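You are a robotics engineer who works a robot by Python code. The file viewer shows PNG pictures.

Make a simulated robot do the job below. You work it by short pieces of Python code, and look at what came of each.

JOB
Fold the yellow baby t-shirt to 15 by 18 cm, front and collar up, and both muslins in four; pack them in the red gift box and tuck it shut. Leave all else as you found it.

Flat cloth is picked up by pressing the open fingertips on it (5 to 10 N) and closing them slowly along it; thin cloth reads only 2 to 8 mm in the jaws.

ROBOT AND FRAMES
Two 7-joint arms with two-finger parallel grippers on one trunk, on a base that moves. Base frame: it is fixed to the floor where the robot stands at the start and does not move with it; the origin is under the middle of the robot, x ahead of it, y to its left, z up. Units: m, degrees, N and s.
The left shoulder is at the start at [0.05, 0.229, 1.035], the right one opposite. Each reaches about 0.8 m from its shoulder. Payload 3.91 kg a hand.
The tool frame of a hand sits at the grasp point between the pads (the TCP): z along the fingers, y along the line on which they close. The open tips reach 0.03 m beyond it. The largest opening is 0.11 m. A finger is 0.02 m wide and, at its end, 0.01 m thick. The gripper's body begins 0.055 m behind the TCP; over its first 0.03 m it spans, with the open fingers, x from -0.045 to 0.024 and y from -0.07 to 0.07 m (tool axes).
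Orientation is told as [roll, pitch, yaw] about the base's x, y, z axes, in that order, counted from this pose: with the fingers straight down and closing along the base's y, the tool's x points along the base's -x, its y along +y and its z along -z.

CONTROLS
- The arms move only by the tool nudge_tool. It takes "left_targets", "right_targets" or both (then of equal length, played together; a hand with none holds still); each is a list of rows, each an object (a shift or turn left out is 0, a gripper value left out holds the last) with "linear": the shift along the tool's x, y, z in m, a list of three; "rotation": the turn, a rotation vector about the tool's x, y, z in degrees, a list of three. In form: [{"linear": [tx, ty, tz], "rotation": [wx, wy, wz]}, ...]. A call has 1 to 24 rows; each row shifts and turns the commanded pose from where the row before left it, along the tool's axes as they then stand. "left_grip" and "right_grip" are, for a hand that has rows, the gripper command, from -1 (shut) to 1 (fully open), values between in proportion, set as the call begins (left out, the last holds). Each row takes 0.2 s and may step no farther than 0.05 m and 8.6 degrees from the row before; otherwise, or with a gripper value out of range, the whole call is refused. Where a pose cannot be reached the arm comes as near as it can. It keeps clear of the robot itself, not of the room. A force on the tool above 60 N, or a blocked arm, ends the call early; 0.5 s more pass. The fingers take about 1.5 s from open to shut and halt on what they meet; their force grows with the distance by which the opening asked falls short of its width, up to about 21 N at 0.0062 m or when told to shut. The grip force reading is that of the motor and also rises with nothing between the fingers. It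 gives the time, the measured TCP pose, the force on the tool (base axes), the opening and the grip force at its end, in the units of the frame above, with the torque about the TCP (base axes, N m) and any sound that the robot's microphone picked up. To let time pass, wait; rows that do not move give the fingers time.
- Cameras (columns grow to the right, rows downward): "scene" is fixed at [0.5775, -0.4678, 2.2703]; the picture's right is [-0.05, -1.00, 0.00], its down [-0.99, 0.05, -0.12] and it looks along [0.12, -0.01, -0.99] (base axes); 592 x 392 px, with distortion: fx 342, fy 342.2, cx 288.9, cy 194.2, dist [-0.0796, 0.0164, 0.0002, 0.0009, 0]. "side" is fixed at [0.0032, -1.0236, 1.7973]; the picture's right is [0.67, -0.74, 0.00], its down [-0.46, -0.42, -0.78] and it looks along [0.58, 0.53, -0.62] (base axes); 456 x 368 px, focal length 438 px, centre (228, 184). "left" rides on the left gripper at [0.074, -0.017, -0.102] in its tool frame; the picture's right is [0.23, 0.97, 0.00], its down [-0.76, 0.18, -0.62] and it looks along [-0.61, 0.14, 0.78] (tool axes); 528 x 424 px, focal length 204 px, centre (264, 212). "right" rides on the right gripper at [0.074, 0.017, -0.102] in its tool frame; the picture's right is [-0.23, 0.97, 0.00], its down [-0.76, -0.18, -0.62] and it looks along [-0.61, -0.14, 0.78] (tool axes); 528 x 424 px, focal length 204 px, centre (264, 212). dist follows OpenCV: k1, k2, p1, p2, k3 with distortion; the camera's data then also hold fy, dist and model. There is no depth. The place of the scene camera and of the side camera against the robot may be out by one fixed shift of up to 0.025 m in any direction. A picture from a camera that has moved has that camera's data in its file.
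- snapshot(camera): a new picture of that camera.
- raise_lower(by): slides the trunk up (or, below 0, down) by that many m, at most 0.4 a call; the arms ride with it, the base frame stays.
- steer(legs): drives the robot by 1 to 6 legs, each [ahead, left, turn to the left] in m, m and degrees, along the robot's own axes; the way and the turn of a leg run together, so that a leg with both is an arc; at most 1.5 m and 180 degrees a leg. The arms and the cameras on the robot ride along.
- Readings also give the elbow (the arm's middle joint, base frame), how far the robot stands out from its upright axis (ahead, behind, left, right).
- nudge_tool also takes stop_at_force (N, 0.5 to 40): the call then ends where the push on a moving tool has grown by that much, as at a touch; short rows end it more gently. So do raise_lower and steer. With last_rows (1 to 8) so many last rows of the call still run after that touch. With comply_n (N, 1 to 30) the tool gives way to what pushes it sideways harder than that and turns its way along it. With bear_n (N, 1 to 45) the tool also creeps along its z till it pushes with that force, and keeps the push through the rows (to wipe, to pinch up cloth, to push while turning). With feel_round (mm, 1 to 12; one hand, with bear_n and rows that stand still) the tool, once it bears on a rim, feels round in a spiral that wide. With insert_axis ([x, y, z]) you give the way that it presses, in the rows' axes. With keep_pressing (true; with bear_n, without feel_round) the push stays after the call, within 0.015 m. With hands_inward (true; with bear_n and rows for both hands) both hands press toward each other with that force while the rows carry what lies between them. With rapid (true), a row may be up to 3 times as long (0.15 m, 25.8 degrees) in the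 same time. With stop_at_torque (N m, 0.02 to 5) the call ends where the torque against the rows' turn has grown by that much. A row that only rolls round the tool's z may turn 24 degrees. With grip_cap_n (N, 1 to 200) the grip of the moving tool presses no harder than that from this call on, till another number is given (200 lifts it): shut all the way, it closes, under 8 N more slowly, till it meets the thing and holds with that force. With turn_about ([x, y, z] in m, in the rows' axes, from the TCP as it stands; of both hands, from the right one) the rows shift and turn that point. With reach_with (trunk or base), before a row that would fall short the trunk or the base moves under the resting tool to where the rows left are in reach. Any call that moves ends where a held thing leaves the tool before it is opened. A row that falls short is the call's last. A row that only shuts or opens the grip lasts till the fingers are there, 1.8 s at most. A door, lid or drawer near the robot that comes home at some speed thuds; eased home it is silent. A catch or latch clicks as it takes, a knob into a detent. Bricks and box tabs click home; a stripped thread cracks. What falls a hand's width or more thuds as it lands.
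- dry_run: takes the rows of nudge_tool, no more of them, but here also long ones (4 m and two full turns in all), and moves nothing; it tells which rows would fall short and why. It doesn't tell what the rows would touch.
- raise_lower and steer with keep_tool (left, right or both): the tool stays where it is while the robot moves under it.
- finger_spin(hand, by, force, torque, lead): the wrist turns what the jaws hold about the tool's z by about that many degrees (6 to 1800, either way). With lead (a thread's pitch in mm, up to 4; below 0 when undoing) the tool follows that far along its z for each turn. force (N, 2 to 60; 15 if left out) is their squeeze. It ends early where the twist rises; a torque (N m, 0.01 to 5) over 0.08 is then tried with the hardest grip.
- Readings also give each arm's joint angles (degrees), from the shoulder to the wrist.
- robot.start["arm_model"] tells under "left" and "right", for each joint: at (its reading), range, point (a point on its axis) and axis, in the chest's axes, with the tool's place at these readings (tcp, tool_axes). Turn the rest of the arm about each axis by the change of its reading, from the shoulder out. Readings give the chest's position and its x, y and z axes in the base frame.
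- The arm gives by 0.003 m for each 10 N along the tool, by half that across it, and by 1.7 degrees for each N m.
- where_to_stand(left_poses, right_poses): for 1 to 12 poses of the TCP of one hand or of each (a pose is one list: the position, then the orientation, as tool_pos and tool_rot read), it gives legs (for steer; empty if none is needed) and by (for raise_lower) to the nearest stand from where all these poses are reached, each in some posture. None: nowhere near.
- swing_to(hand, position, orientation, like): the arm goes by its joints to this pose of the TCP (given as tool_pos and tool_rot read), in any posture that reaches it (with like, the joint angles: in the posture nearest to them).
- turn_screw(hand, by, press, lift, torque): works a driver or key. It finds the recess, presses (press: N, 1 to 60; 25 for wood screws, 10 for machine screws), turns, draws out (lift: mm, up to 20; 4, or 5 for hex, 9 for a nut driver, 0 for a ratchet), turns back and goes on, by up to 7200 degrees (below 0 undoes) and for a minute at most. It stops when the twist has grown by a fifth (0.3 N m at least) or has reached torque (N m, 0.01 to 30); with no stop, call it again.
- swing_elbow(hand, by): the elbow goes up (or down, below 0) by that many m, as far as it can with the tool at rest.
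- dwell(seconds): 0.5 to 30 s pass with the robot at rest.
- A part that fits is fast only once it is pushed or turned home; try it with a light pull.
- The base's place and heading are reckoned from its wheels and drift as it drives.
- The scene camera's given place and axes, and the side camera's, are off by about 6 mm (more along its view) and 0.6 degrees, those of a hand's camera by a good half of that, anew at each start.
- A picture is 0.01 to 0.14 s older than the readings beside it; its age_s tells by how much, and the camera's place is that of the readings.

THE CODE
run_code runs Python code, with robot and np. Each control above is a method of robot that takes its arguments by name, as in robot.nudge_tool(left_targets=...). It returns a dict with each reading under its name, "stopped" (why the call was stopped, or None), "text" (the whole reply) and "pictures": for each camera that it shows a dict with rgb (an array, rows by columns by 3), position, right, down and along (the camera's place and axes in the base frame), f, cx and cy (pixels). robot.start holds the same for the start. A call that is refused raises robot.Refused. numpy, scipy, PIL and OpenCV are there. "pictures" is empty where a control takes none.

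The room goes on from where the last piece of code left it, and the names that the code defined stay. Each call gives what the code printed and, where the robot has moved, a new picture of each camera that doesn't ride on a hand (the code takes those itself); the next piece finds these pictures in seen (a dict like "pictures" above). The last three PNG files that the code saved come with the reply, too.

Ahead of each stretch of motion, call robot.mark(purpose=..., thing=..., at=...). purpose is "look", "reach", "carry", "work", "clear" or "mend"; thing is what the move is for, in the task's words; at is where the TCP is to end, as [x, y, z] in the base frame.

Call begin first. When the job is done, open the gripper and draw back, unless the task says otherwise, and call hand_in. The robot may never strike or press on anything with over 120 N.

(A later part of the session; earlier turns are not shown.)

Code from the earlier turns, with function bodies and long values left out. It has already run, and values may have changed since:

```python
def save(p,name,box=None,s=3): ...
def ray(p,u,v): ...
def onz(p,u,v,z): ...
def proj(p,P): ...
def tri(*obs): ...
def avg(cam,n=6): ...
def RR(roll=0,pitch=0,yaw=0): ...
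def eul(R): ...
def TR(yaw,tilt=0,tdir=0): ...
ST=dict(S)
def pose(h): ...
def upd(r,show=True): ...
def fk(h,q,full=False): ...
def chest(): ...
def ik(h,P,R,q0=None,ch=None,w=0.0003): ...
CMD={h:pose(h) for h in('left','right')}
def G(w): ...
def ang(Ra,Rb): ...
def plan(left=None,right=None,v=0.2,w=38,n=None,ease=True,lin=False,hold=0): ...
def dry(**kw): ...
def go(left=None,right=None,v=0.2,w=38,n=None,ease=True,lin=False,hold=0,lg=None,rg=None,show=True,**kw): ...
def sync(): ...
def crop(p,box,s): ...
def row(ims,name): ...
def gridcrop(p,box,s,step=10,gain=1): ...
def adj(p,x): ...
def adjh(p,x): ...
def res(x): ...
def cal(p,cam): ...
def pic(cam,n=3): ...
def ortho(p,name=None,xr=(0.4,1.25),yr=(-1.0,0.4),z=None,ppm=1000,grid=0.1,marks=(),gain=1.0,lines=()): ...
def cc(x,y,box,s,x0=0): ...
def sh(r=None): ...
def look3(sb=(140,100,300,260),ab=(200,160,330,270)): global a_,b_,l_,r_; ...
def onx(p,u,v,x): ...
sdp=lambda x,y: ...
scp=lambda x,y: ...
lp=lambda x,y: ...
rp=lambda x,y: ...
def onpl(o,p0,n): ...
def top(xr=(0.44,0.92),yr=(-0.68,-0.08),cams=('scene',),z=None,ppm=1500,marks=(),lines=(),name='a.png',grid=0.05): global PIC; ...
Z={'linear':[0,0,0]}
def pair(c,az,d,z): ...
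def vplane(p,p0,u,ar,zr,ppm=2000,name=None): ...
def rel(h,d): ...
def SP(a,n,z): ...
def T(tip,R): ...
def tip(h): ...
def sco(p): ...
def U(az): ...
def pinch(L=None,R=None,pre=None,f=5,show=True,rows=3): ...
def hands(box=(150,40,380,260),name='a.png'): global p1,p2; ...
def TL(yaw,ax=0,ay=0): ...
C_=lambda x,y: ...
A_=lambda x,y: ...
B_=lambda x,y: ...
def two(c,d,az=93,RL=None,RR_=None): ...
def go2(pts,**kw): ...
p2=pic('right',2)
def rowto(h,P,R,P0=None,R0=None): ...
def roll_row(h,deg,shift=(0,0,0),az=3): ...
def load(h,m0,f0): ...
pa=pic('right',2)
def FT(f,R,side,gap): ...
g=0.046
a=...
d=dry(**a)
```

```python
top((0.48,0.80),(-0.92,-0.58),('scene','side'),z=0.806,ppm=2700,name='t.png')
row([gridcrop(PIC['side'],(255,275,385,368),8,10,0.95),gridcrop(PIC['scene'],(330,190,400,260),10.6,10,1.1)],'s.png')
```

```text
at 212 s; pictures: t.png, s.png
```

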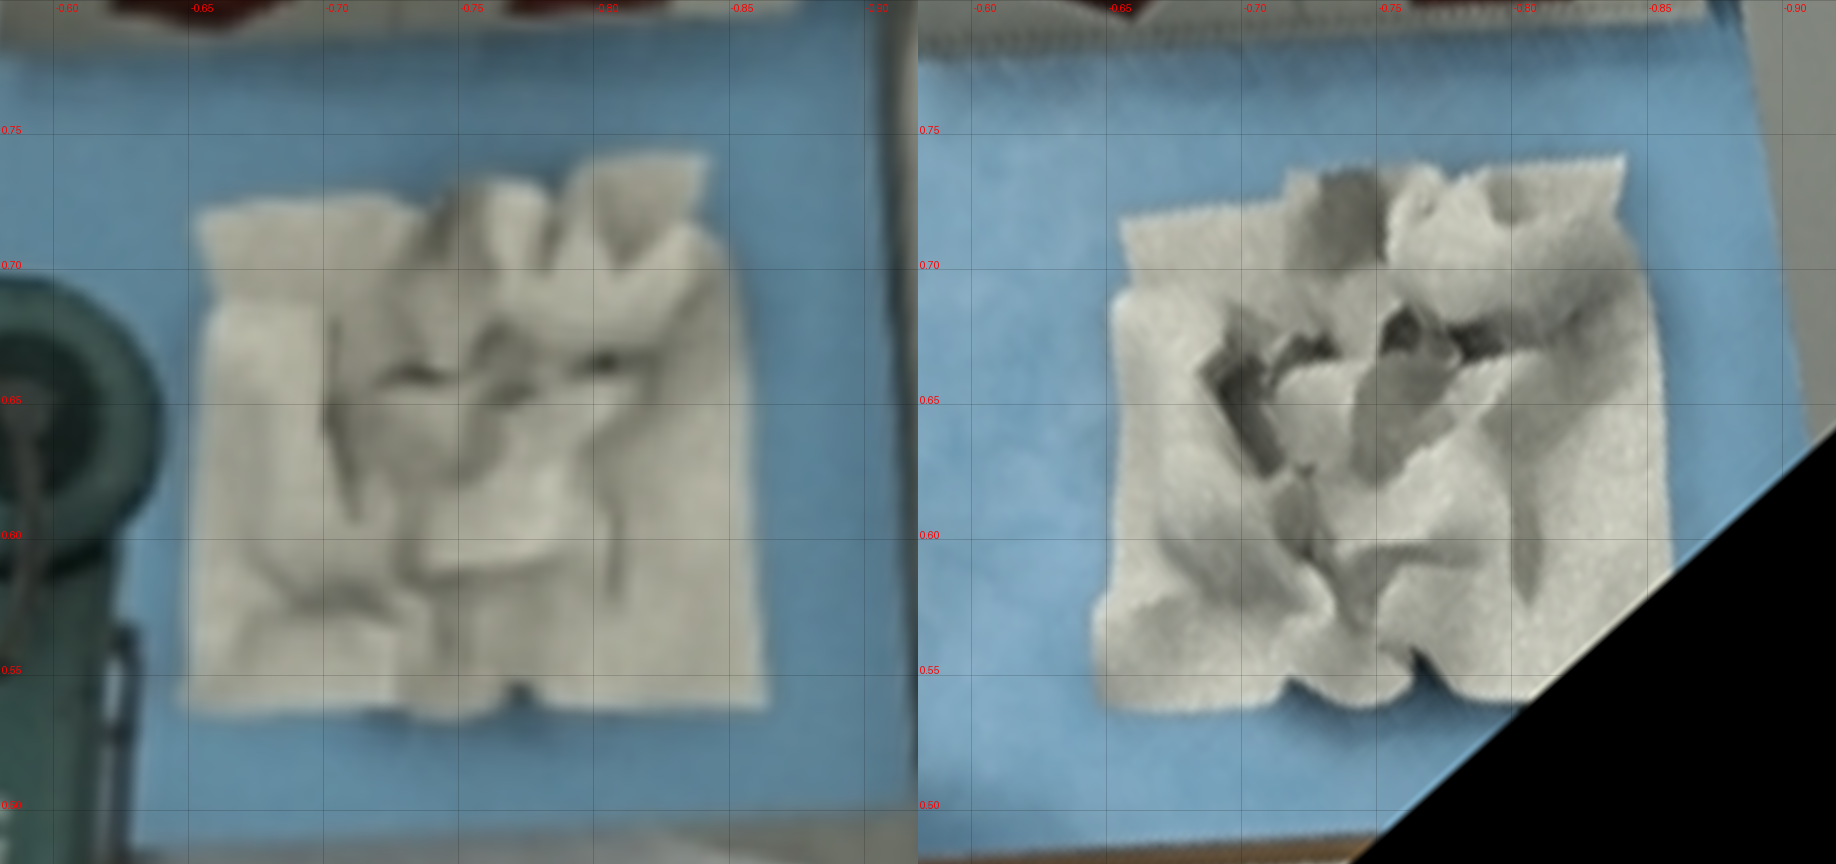

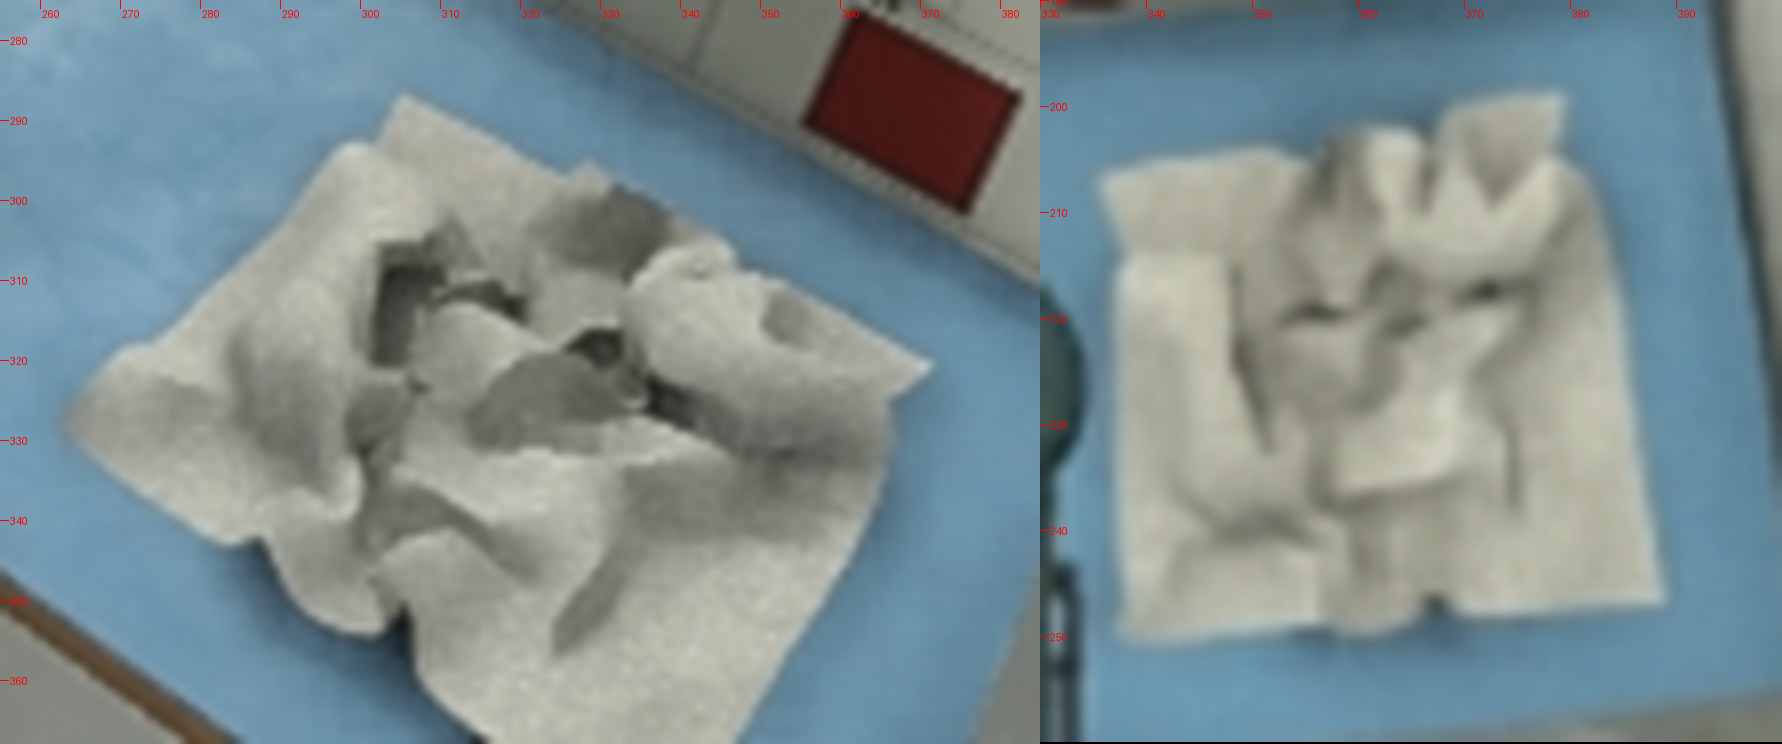

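```python
Rd=TL(-87,0,12)
a=dict(right=[T((0.70,-0.45,0.92),TL(-35,0,4)),T((0.635,-0.62,0.89),TL(-78,0,10)),T((0.618,-0.668,0.84),Rd),T((0.618,-0.670,0.812),Rd),T((0.625,-0.42,0.803),TL(-87,0,0))])
d=dry(**a)
for w in a['right']: print(ik('right',*w))
print(ik('right',*T((0.56,-0.63,0.803),TL(3,0,0))),ik('left',*T((0.555,-0.41,0.803),TL(3,0,0))))
```

```text
dry 29 rows: every row is in reach
(array([  79.,   43.,  -85.,  108., -100.,   94.,  -77.]), 0.0, 0.0, array([ 0.57, -0.71,  1.14]))
(array([  74.,   73.,  -87.,  123., -107.,   90.,  -48.]), 0.0, 0.0, array([ 0.44, -0.81,  1.15]))
(array([  68.,   79.,  -92.,  120., -115.,   81.,  -44.]), 0.0, 0.0, array([ 0.41, -0.82,  1.15]))
(array([  65.,   77.,  -94.,  118., -117.,   77.,  -43.]), 0.0, 0.0, array([ 0.42, -0.81,  1.15]))
(array([  54.,   42.,  -80.,  116., -120.,   88.,  -18.]), 0.0, 0.0, array([ 0.53, -0.7 ,  1.04]))
(array([  65.,   85., -101.,  127., -115.,   64., -132.]), 0.0, 0.0, array([ 0.38, -0.83,  1.16])) (array([ 65.,  -8., -99.,  90.,  66., -85., 101.]), 0.0, 0.0, array([ 0.58, -0.11,  1.06]))
at 212 s; pictures: scene, side
```

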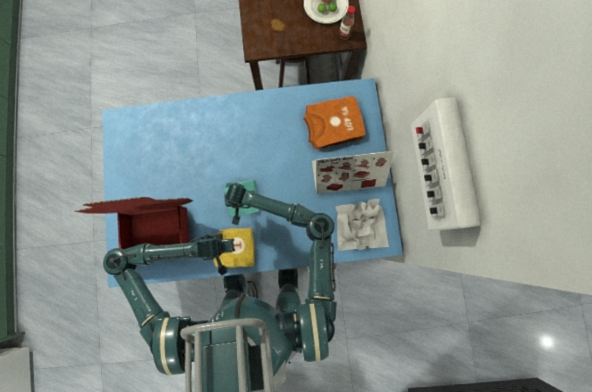

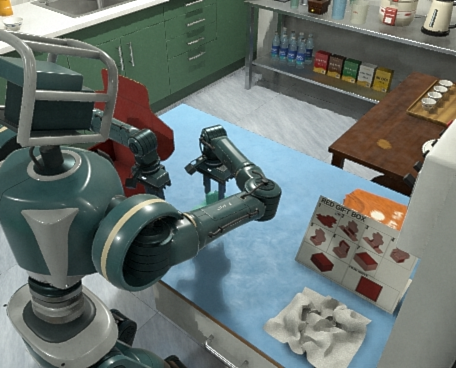

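```python
robot.mark(purpose='reach',thing='white muslin',at=[0.618,-0.665,0.835])
r=go(right=a['right'][:3],v=0.2,w=40,rg=0.11,show=False)
pw=pic('right',2)
r=go(right=[T((0.618,-0.670,0.808),Rd)],v=0.08,show=False)
r=upd(robot.nudge_tool(right_targets=[rel('right',[0,0,-0.005])]+[Z]*1,bear_n=4));sync();print(tip('right'))
row([gridcrop(pw,(60,60,480,300),2.2,20,0.9),gridcrop(pic('right',2),(60,60,480,300),2.2,20,0.9)],'h.png')
```

```text
t 216.5 stop None
  left [0.5847, -0.2025, 0.9537] [-5.2, -1.7, 3.0] F [0.3, 0.2, 0.2] gap 0.0299 gf 0.1 q [78, 36, -86, 127, 78, -88, 91] el [0.55 0.11 1.13]
  right [0.6196, -0.6647, 0.8322] [-0.4, -11.7, -86.8] F [-1.0, 0.6, 4.2] gap 0.1098 gf 0.2 q [60, 76, -90, 116, -119, 76, -44] el [ 0.42 -0.81  1.14]
  !! ["right joints allow a turn about the tool's z of: [220.0, -130.0]"]
[ 0.61973048 -0.67078568  0.80282403]
at 217 s; pictures: scene, side, h.png
```

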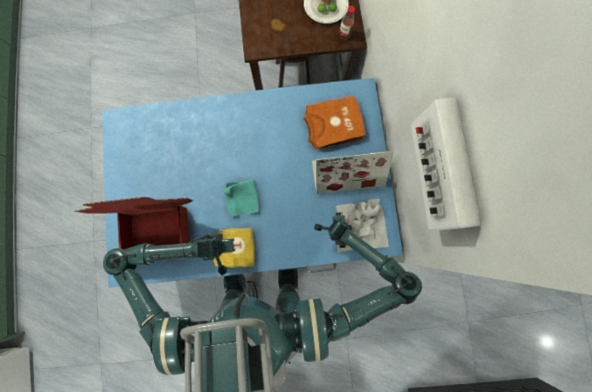

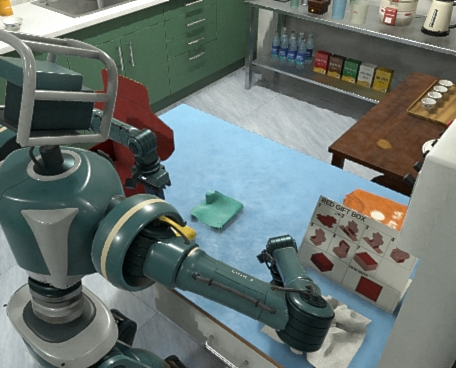

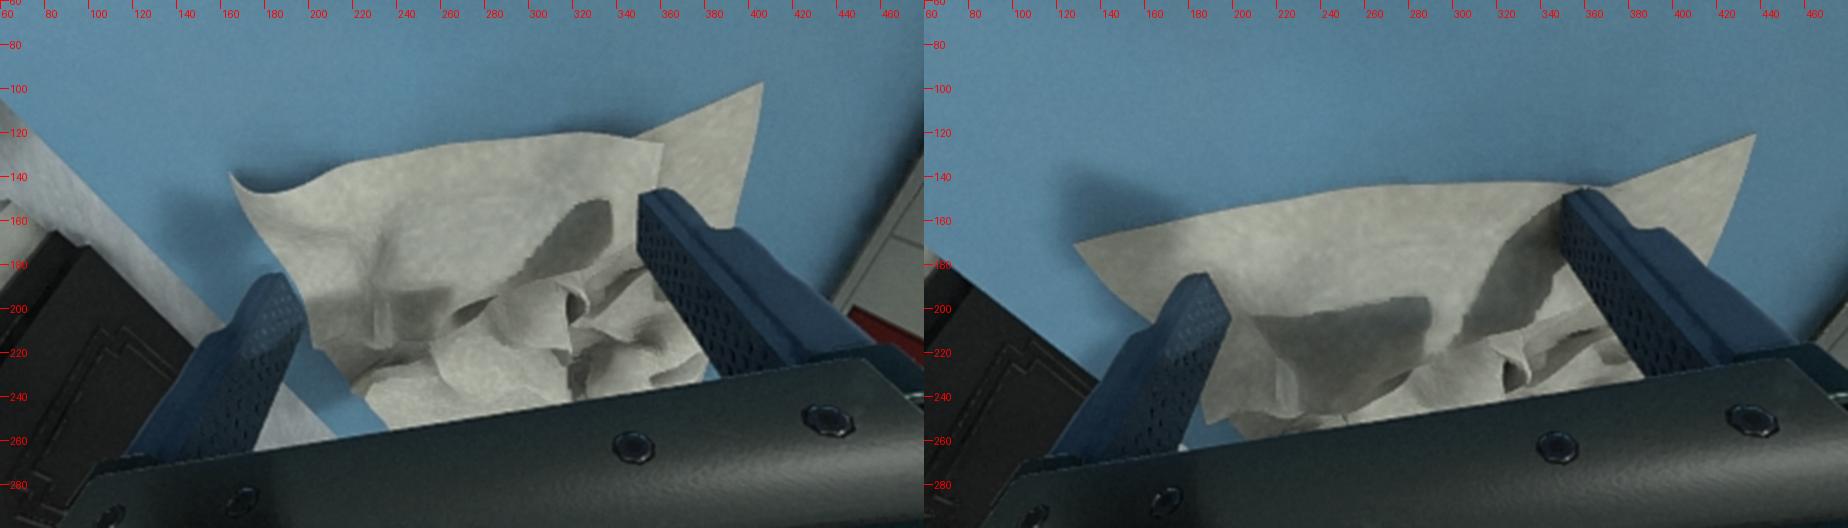

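```python
robot.mark(purpose='carry',thing='white muslin',at=[0.622,-0.415,0.832])
st=np.array([0.012,0.024,0.032,0.036,0.036,0.036,0.032,0.026,0.016]);print(st.sum())
r=upd(robot.nudge_tool(right_targets=[rel('right',np.array([0.012,1,0])*s) for s in st],bear_n=3.5));sync();print(tip('right'))
top((0.48,0.88),(-0.75,-0.15),('scene','side'),z=0.806,ppm=1500,name='t.png')
hands((0,0,528,300),'h.png')
```

```text
0.25
t 218.8 stop None
  left [0.5836, -0.2027, 0.9537] [-5.2, -1.7, 3.0] F [0.2, 0.2, 0.3] gap 0.0299 gf 0.0 q [78, 36, -86, 127, 78, -88, 91] el [0.55 0.11 1.13]
  right [0.6236, -0.4159, 0.8319] [-0.2, -12.2, -86.8] F [0.3, -3.1, 16.9] gap 0.1098 gf 0.1 q [60, 34, -88, 112, -121, 97, -12] el [ 0.56 -0.67  1.05]
  !! ["right joints allow a turn about the tool's z of: [200.0, -170.0]"]
[ 0.62384934 -0.42223567  0.8025777 ]
at 219 s; pictures: scene, side, t.png, h.png
```

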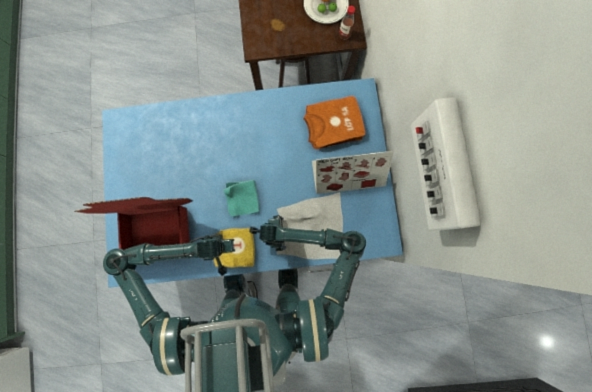

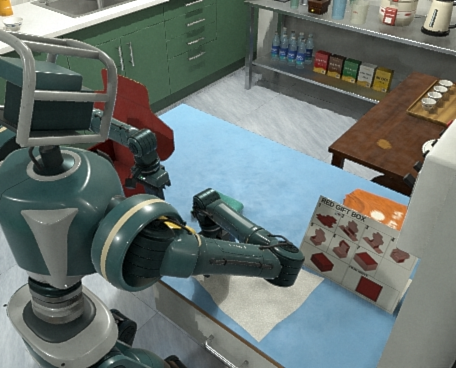

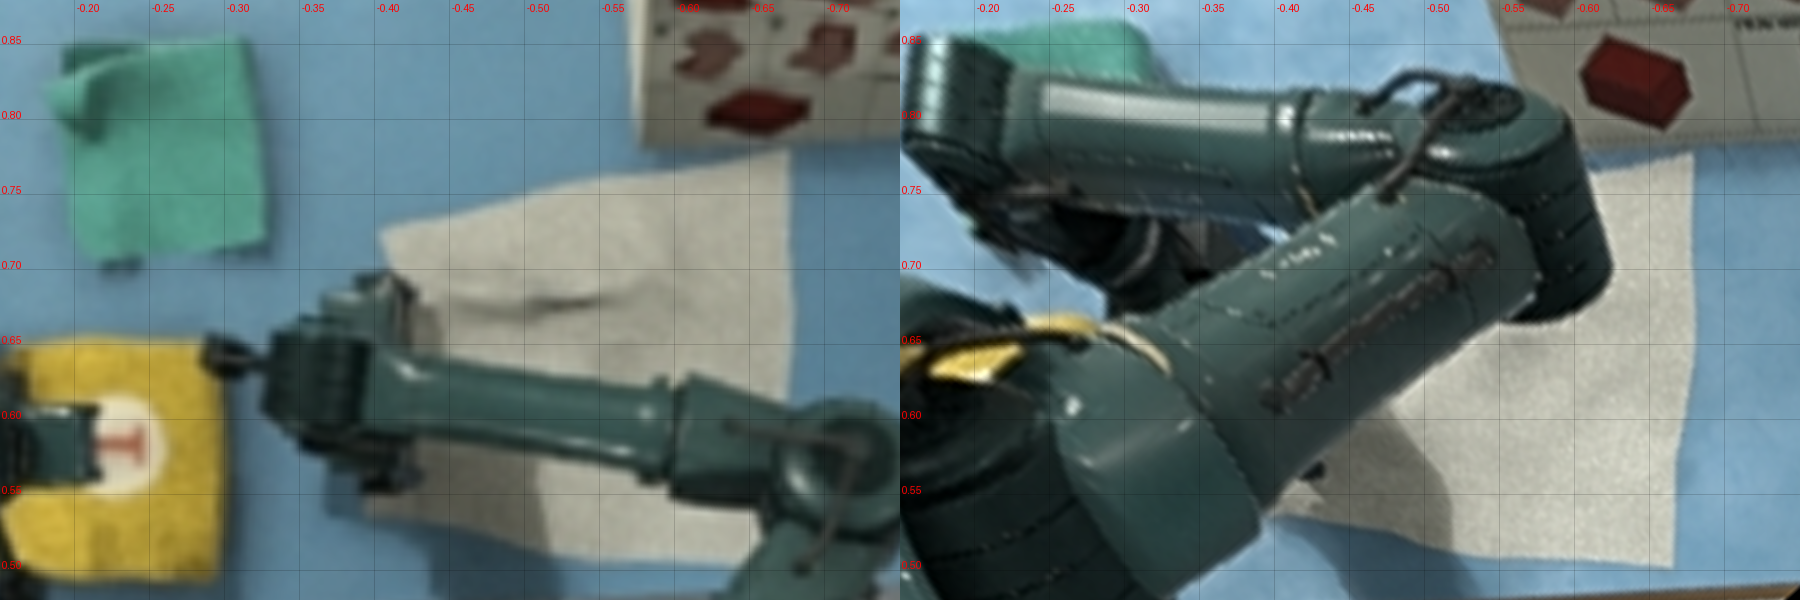

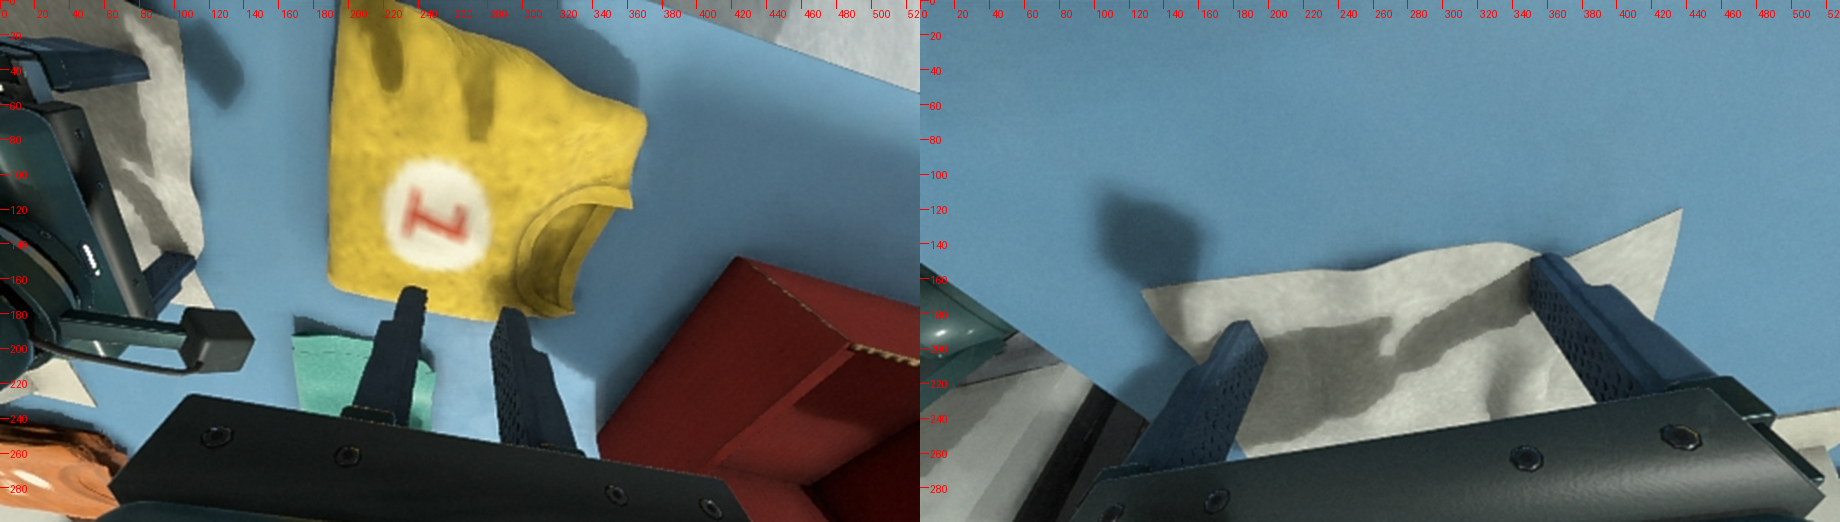

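```python
print('NL',onz(p2,127,166,0.803),'NR',onz(PIC['side'],*proj(PIC['side'],np.array([[0.502,-0.665,0.806]]))[0],0.802))
RLw=TL(3,5,2);RRw=TL(3,3,-2)
robot.mark(purpose='reach',thing='white muslin',at=[0.515,-0.66,0.87])
a=dict(right=[T((0.622,-0.425,0.835),TL(-87,0,12)),T((0.60,-0.50,0.88),TL(-60,0,8)),T((0.55,-0.61,0.88),TL(-15,2,2)),T((0.519,-0.660,0.845),RRw)],
       left=[T((0.583,-0.21,0.924),TL(3,-2,5)),T((0.575,-0.25,0.92),TL(3,0,5)),T((0.56,-0.35,0.89),TL(3,3,3)),T((0.549,-0.392,0.845),RLw)])
d=dry(**a)
print(ik('right',*a['right'][-1]),ik('left',*a['left'][-1]))
if 'every row' in d['text']:
    r=go(**a,v=0.18,w=40,lg=0.036,rg=0.036)
    hands((130,40,400,280),'h.png')
    top((0.47,0.62),(-0.72,-0.34),('left','right'),z=0.802,ppm=2400,name='t.png')
```

```text
NL [ 0.53702116 -0.39419095  0.803     ] NR [ 0.50403109 -0.6636189   0.802     ]
dry 14 rows: every row is in reach
(array([  59.,   98.,  -90.,  133., -105.,   66., -143.]), 0.0, 0.0, array([ 0.32, -0.83,  1.2 ])) (array([ 69.,  -3., -94.,  97.,  74., -87., 100.]), 0.0, 0.0, array([ 0.59, -0.08,  1.07]))
t 222.2 stop None
  left [0.5515, -0.391, 0.8745] [-1.7, 4.8, 2.8] F [0.2, 0.2, 0.3] gap 0.036 gf 0.0 q [70, -3, -95, 97, 74, -87, 100] el [ 0.59 -0.08  1.08]
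  right [0.5189, -0.6609, 0.8675] [2.6, 3.4, 3.0] F [0.1, -0.1, -0.1] gap 0.036 gf 0.1 q [57, 98, -90, 132, -105, 65, -143] el [ 0.32 -0.83  1.2 ]
  !! ["left joints allow a turn about the tool's z of: [270.0, -90.0]", "right joints allow a turn about the tool's z of: [310.0, -30.0]"]
  off right [-0.0017  0.0001 -0.0074] 0.7
at 222 s; pictures: scene, side, h.png, t.png
```

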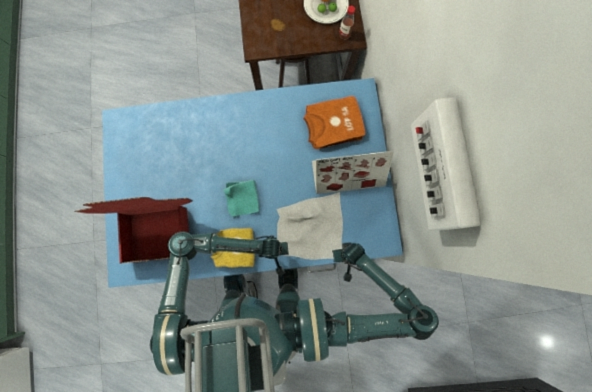

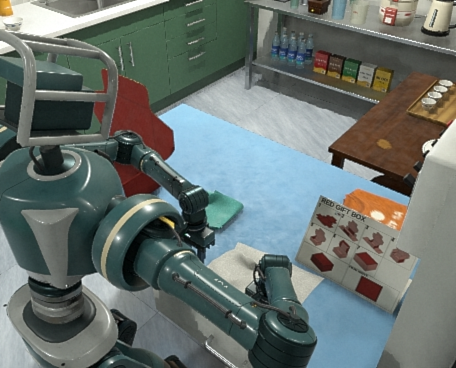

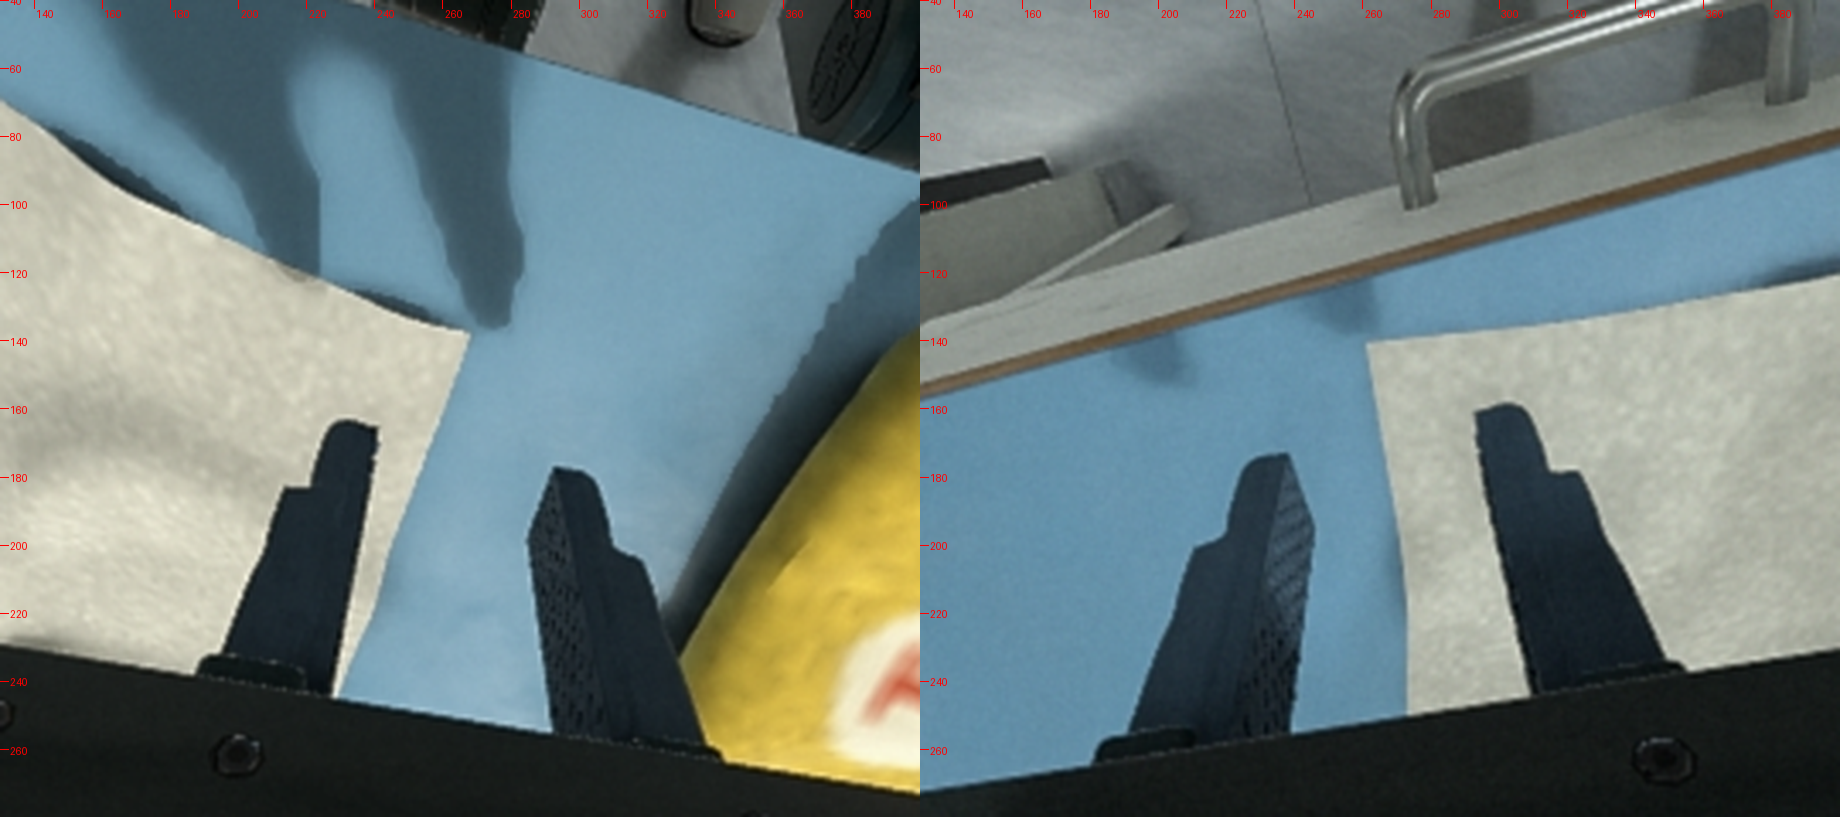

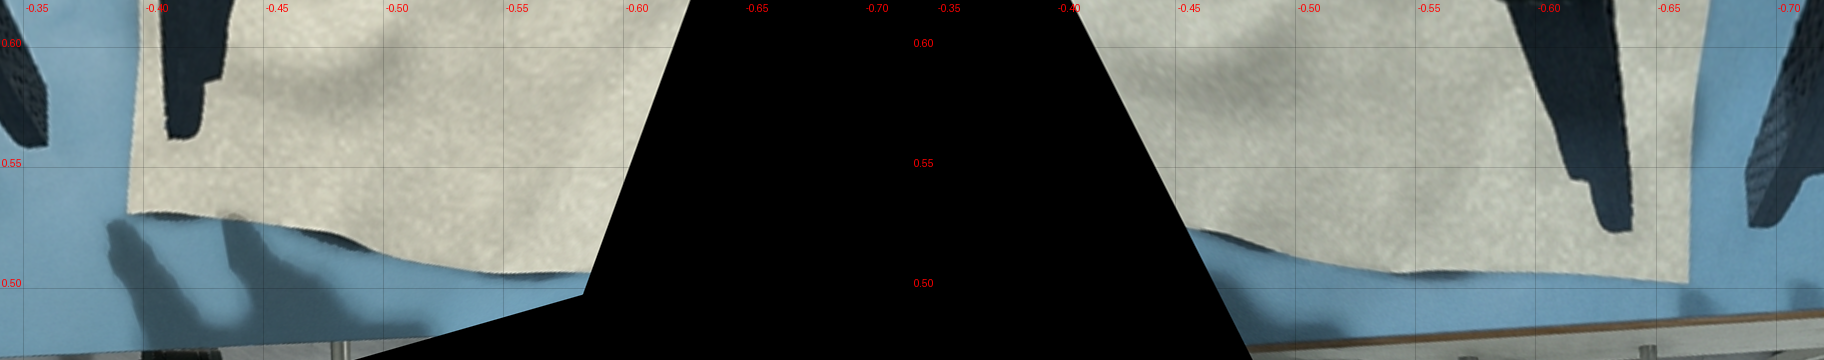

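```python
RLw=TL(-3,4,2);RRw=TL(-3,3,-2)
go(left=[T((0.544,-0.395,0.805),RLw)],right=[T((0.516,-0.6625,0.805),RRw)],v=0.08,show=False)
r=pinch(L=U(-93)*0.014,R=U(87)*0.014,pre={'left':[0,0,-0.004],'right':[0,0,-0.004]},f=8)
print(tip('left'),tip('right'))
hands((170,80,360,250),'h.png')
```

```text
t 225.4 stop None
  left [0.546, -0.4081, 0.831] [-2.2, 3.9, -3.2] F [0.3, 1.7, 8.1] gap 0.0 gf 16.0 q [66, -6, -100, 91, 70, -82, 94] el [ 0.58 -0.1   1.06]
  right [0.5189, -0.649, 0.8317] [1.8, 2.8, -2.9] F [0.4, -1.3, 6.8] gap 0.0 gf 16.7 q [53, 92, -93, 130, -113, 60, -132] el [ 0.34 -0.83  1.18]
  !! ["left joints allow a turn about the tool's z of: [270.0, -100.0]", "right joints allow a turn about the tool's z of: [300.0, -40.0]"]
[ 0.54389994 -0.40913602  0.80109153] [ 0.51748478 -0.64798478  0.8017506 ]
at 225 s; pictures: scene, side, h.png
```

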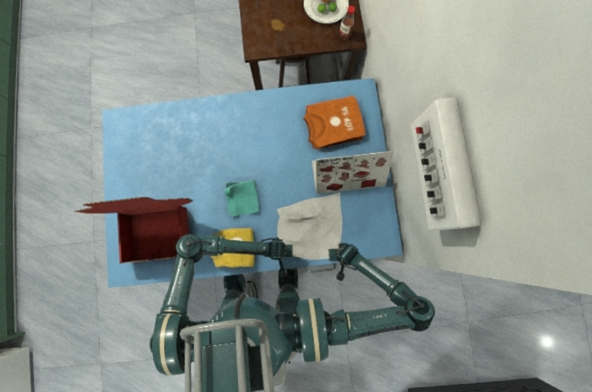

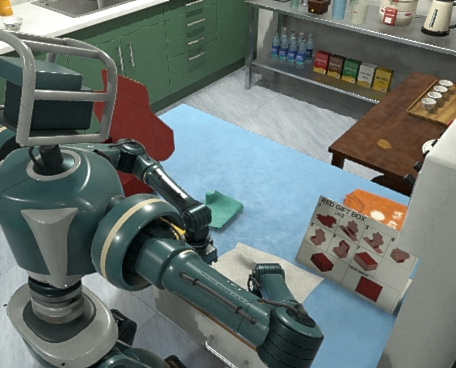

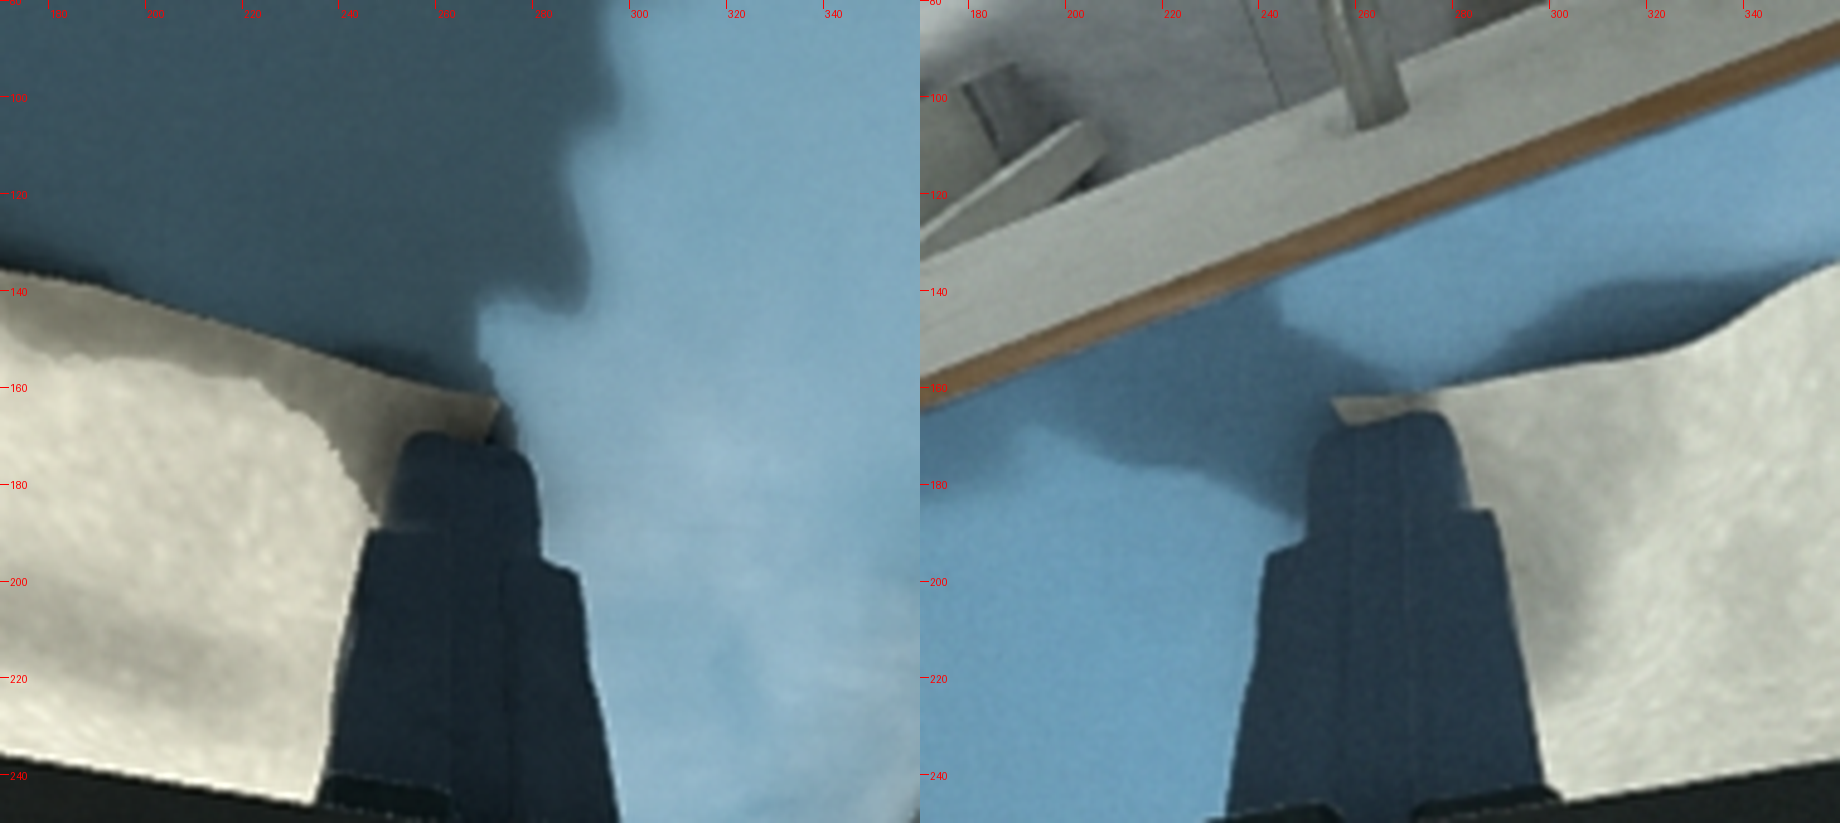

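```python
robot.mark(purpose='mend',thing='white muslin',at=[0.545,-0.42,0.832])
RLw=TL(-3,4,0);RRw=TL(-3,3,0)
go(left=[T((0.544,-0.411,0.812),RLw)],right=[T((0.517,-0.646,0.812),RRw)],n=1,show=False)
go(left=[T((0.544,-0.420,0.811),RLw)],right=[T((0.517,-0.637,0.811),RRw)],n=2,hold=1,lg=0.033,rg=0.033)
hands((170,80,360,250),'h.png')
top((0.48,0.58),(-0.70,-0.36),('left','right'),z=0.802,ppm=2700,name='t.png',grid=0.01)
```

```text
t 227.3 stop None
  left [0.546, -0.4205, 0.8407] [-0.1, 4.4, -2.6] F [0.1, 0.4, -0.1] gap 0.0331 gf 0.0 q [67, -10, -98, 87, 72, -84, 94] el [ 0.58 -0.12  1.06]
  right [0.5185, -0.6363, 0.841] [0.1, 2.9, -3.2] F [-0.2, -0.1, -0.2] gap 0.0331 gf 0.2 q [54, 91, -92, 133, -115, 64, -127] el [ 0.35 -0.83  1.18]
  !! ["left joints allow a turn about the tool's z of: [260.0, -100.0]", "right joints allow a turn about the tool's z of: [290.0, -40.0]"]
at 227 s; pictures: scene, side, h.png, t.png
```

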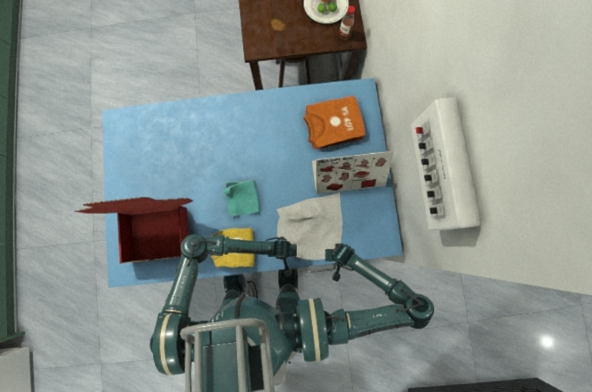

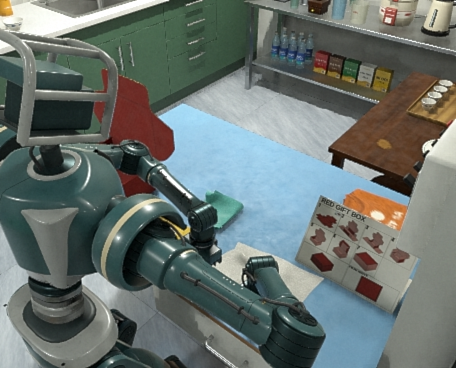

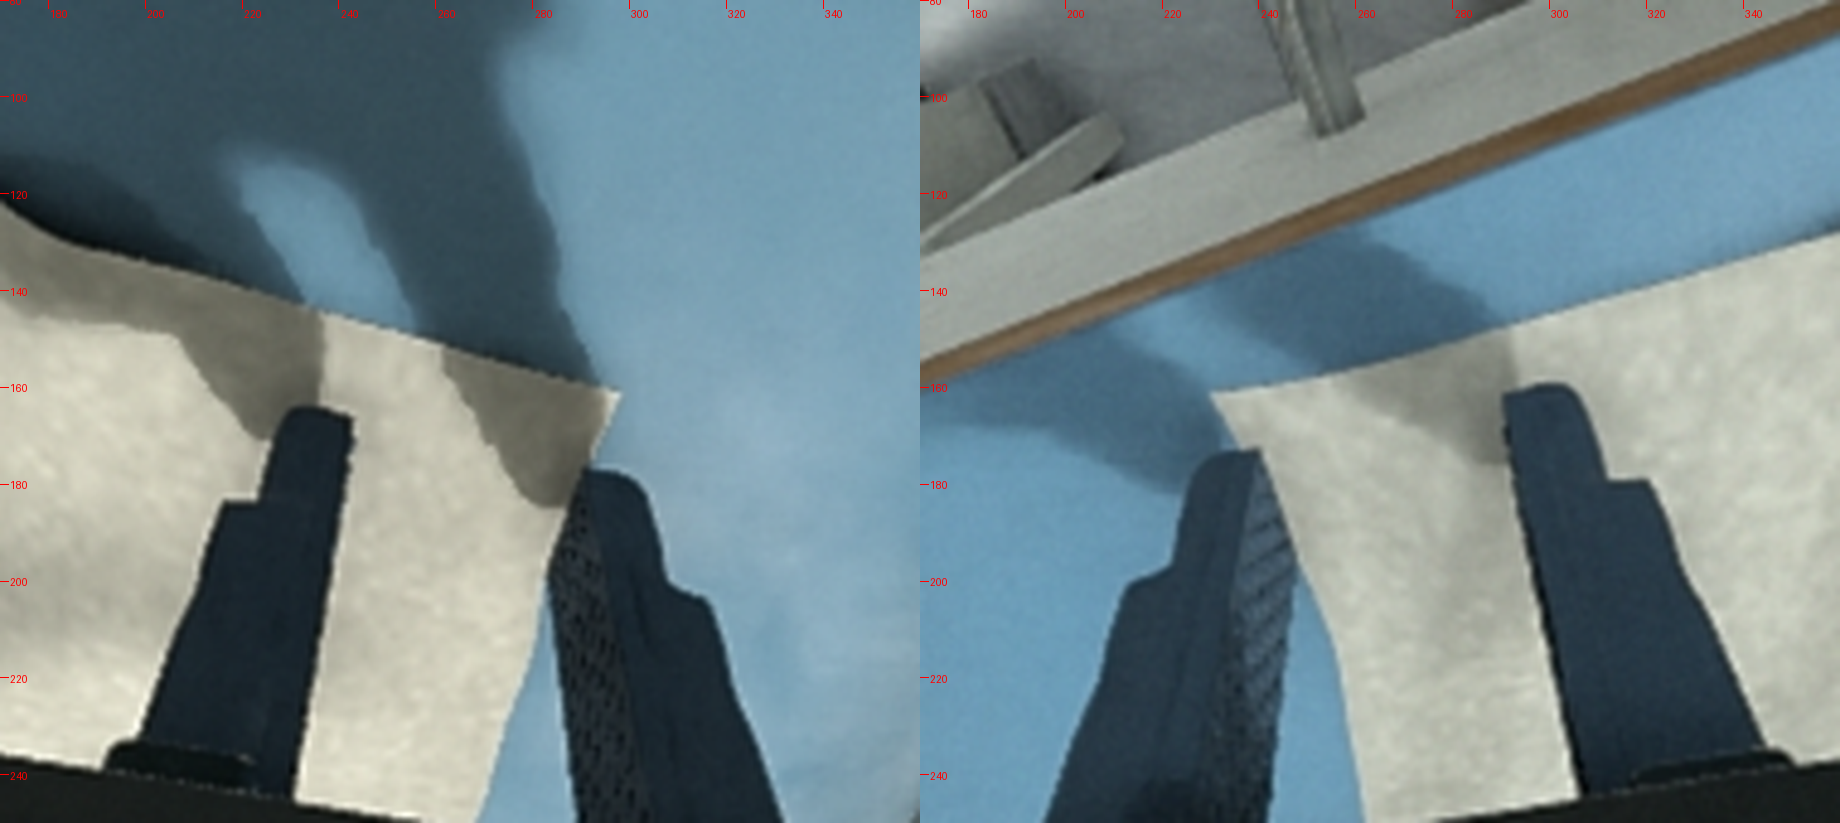

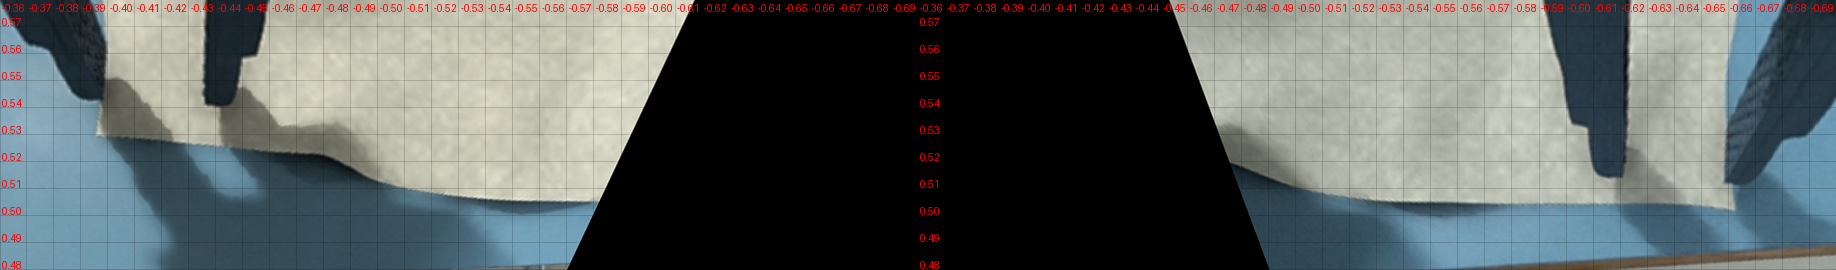

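```python
def facepinch(hs,f=8,mid=0.017,pre=-0.008,rows=3):
    m0={h:(np.array(ST[h+'_moment']),np.array(ST[h+'_ft_force'])) for h in hs}
    upd(robot.nudge_tool(**{h+'_targets':[rel(h,hs[h] if hs[h] is not None else [0,0,pre])]+[Z]*(rows-1) for h in hs},bear_n=f),False);sync()
    print({h:load(h,*m0[h]) for h in hs})
    a={h+'_targets':[Z]*2 for h in hs}
    upd(robot.nudge_tool(**a,**{h+'_grip':G(mid) for h in hs},bear_n=f),False)
    a={h+'_targets':[Z]*4 for h in hs}
    r=upd(robot.nudge_tool(**a,**{h+'_grip':-1 for h in hs},bear_n=f));sync();return r
r=facepinch({'left':[-0.002,0,-0.009],'right':[0,0,-0.009]})
print(tip('left'),tip('right'))
hands((170,80,360,250),'h.png')
```

```text
{'left': (array([ 0.0078, -0.005 ]), array([ 1.4,  1.4, 10.2])), 'right': (array([0.0083, 0.0098]), array([-0.1, -2.5, 14.6]))}
t 235.6 stop None
  left [0.5436, -0.4212, 0.8312] [-0.5, 3.9, -2.6] F [0.3, 2.3, 10.3] gap 0.0018 gf 2.5 q [66, -10, -99, 87, 70, -84, 94] el [ 0.58 -0.12  1.06]
  right [0.5192, -0.6359, 0.8317] [0.1, 2.8, -3.1] F [-0.4, 0.1, 7.0] gap 0.0119 gf 20.3 q [52, 90, -92, 131, -116, 63, -126] el [ 0.36 -0.83  1.17]
  !! ["left joints allow a turn about the tool's z of: [260.0, -100.0]", "right joints allow a turn about the tool's z of: [290.0, -40.0]"]
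[ 0.54154984 -0.42136897  0.80127061] [ 0.51773949 -0.63576846  0.80173586]
at 236 s; pictures: scene, side, h.png
```

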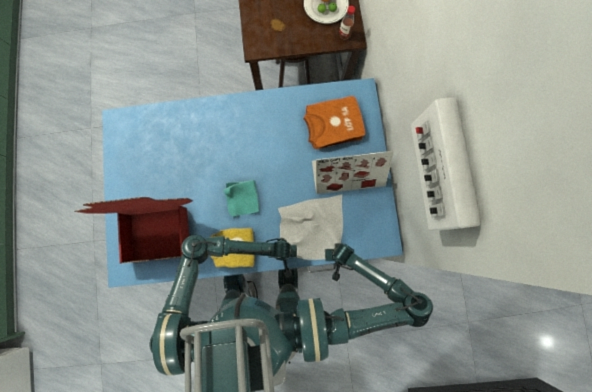

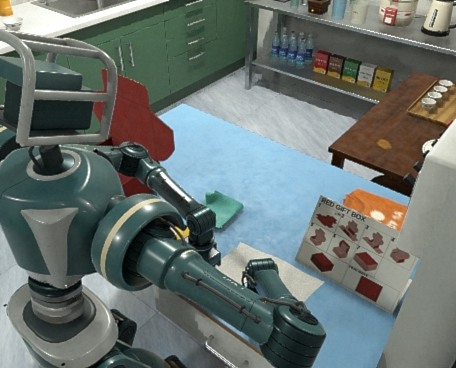

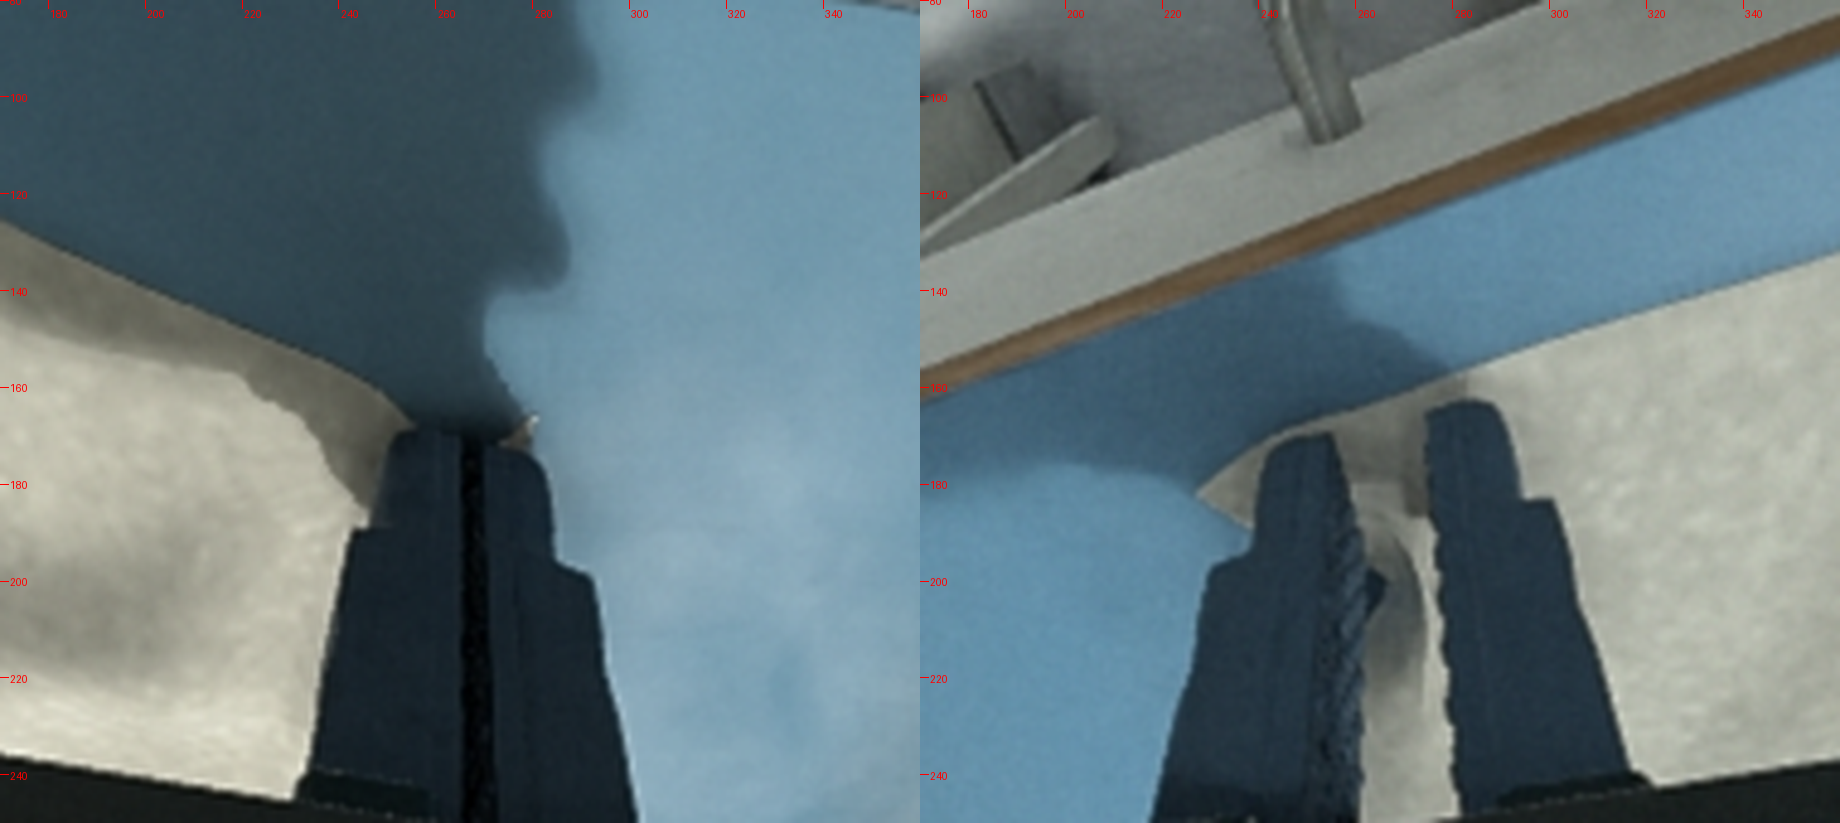

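```python
robot.mark(purpose='work',thing='white muslin, first fold',at=[0.55,-0.41,1.13])
r=go(left=[T((0.543,-0.421,0.826),RLw)],right=[T((0.520,-0.636,0.826),RRw)],n=2,hold=1)
hands((170,80,360,250),'h.png')
```

```text
t 236.4 stop stopped in row 2 (left hand): the held thing left the tool; the commanded pose is now the measured one
  left [0.5456, -0.4204, 0.8492] [0.0, 4.4, -3.0] F [0.0, 0.4, 0.0] gap 0.0007 gf 0.0 q [67, -10, -97, 88, 72, -86, 94] el [ 0.58 -0.12  1.07]
  right [0.5209, -0.6367, 0.8495] [-0.4, 3.4, -3.1] F [0.1, 0.1, 0.0] gap 0.0022 gf 4.9 q [54, 91, -90, 133, -113, 66, -127] el [ 0.35 -0.83  1.18]
  !! ["left joints allow a turn about the tool's z of: [260.0, -100.0]", "right joints allow a turn about the tool's z of: [300.0, -40.0]", 'stopped in row 2 (left hand): the held thing left the tool; the commanded pose is now the measured one']
at 236 s; pictures: scene, side, h.png
```

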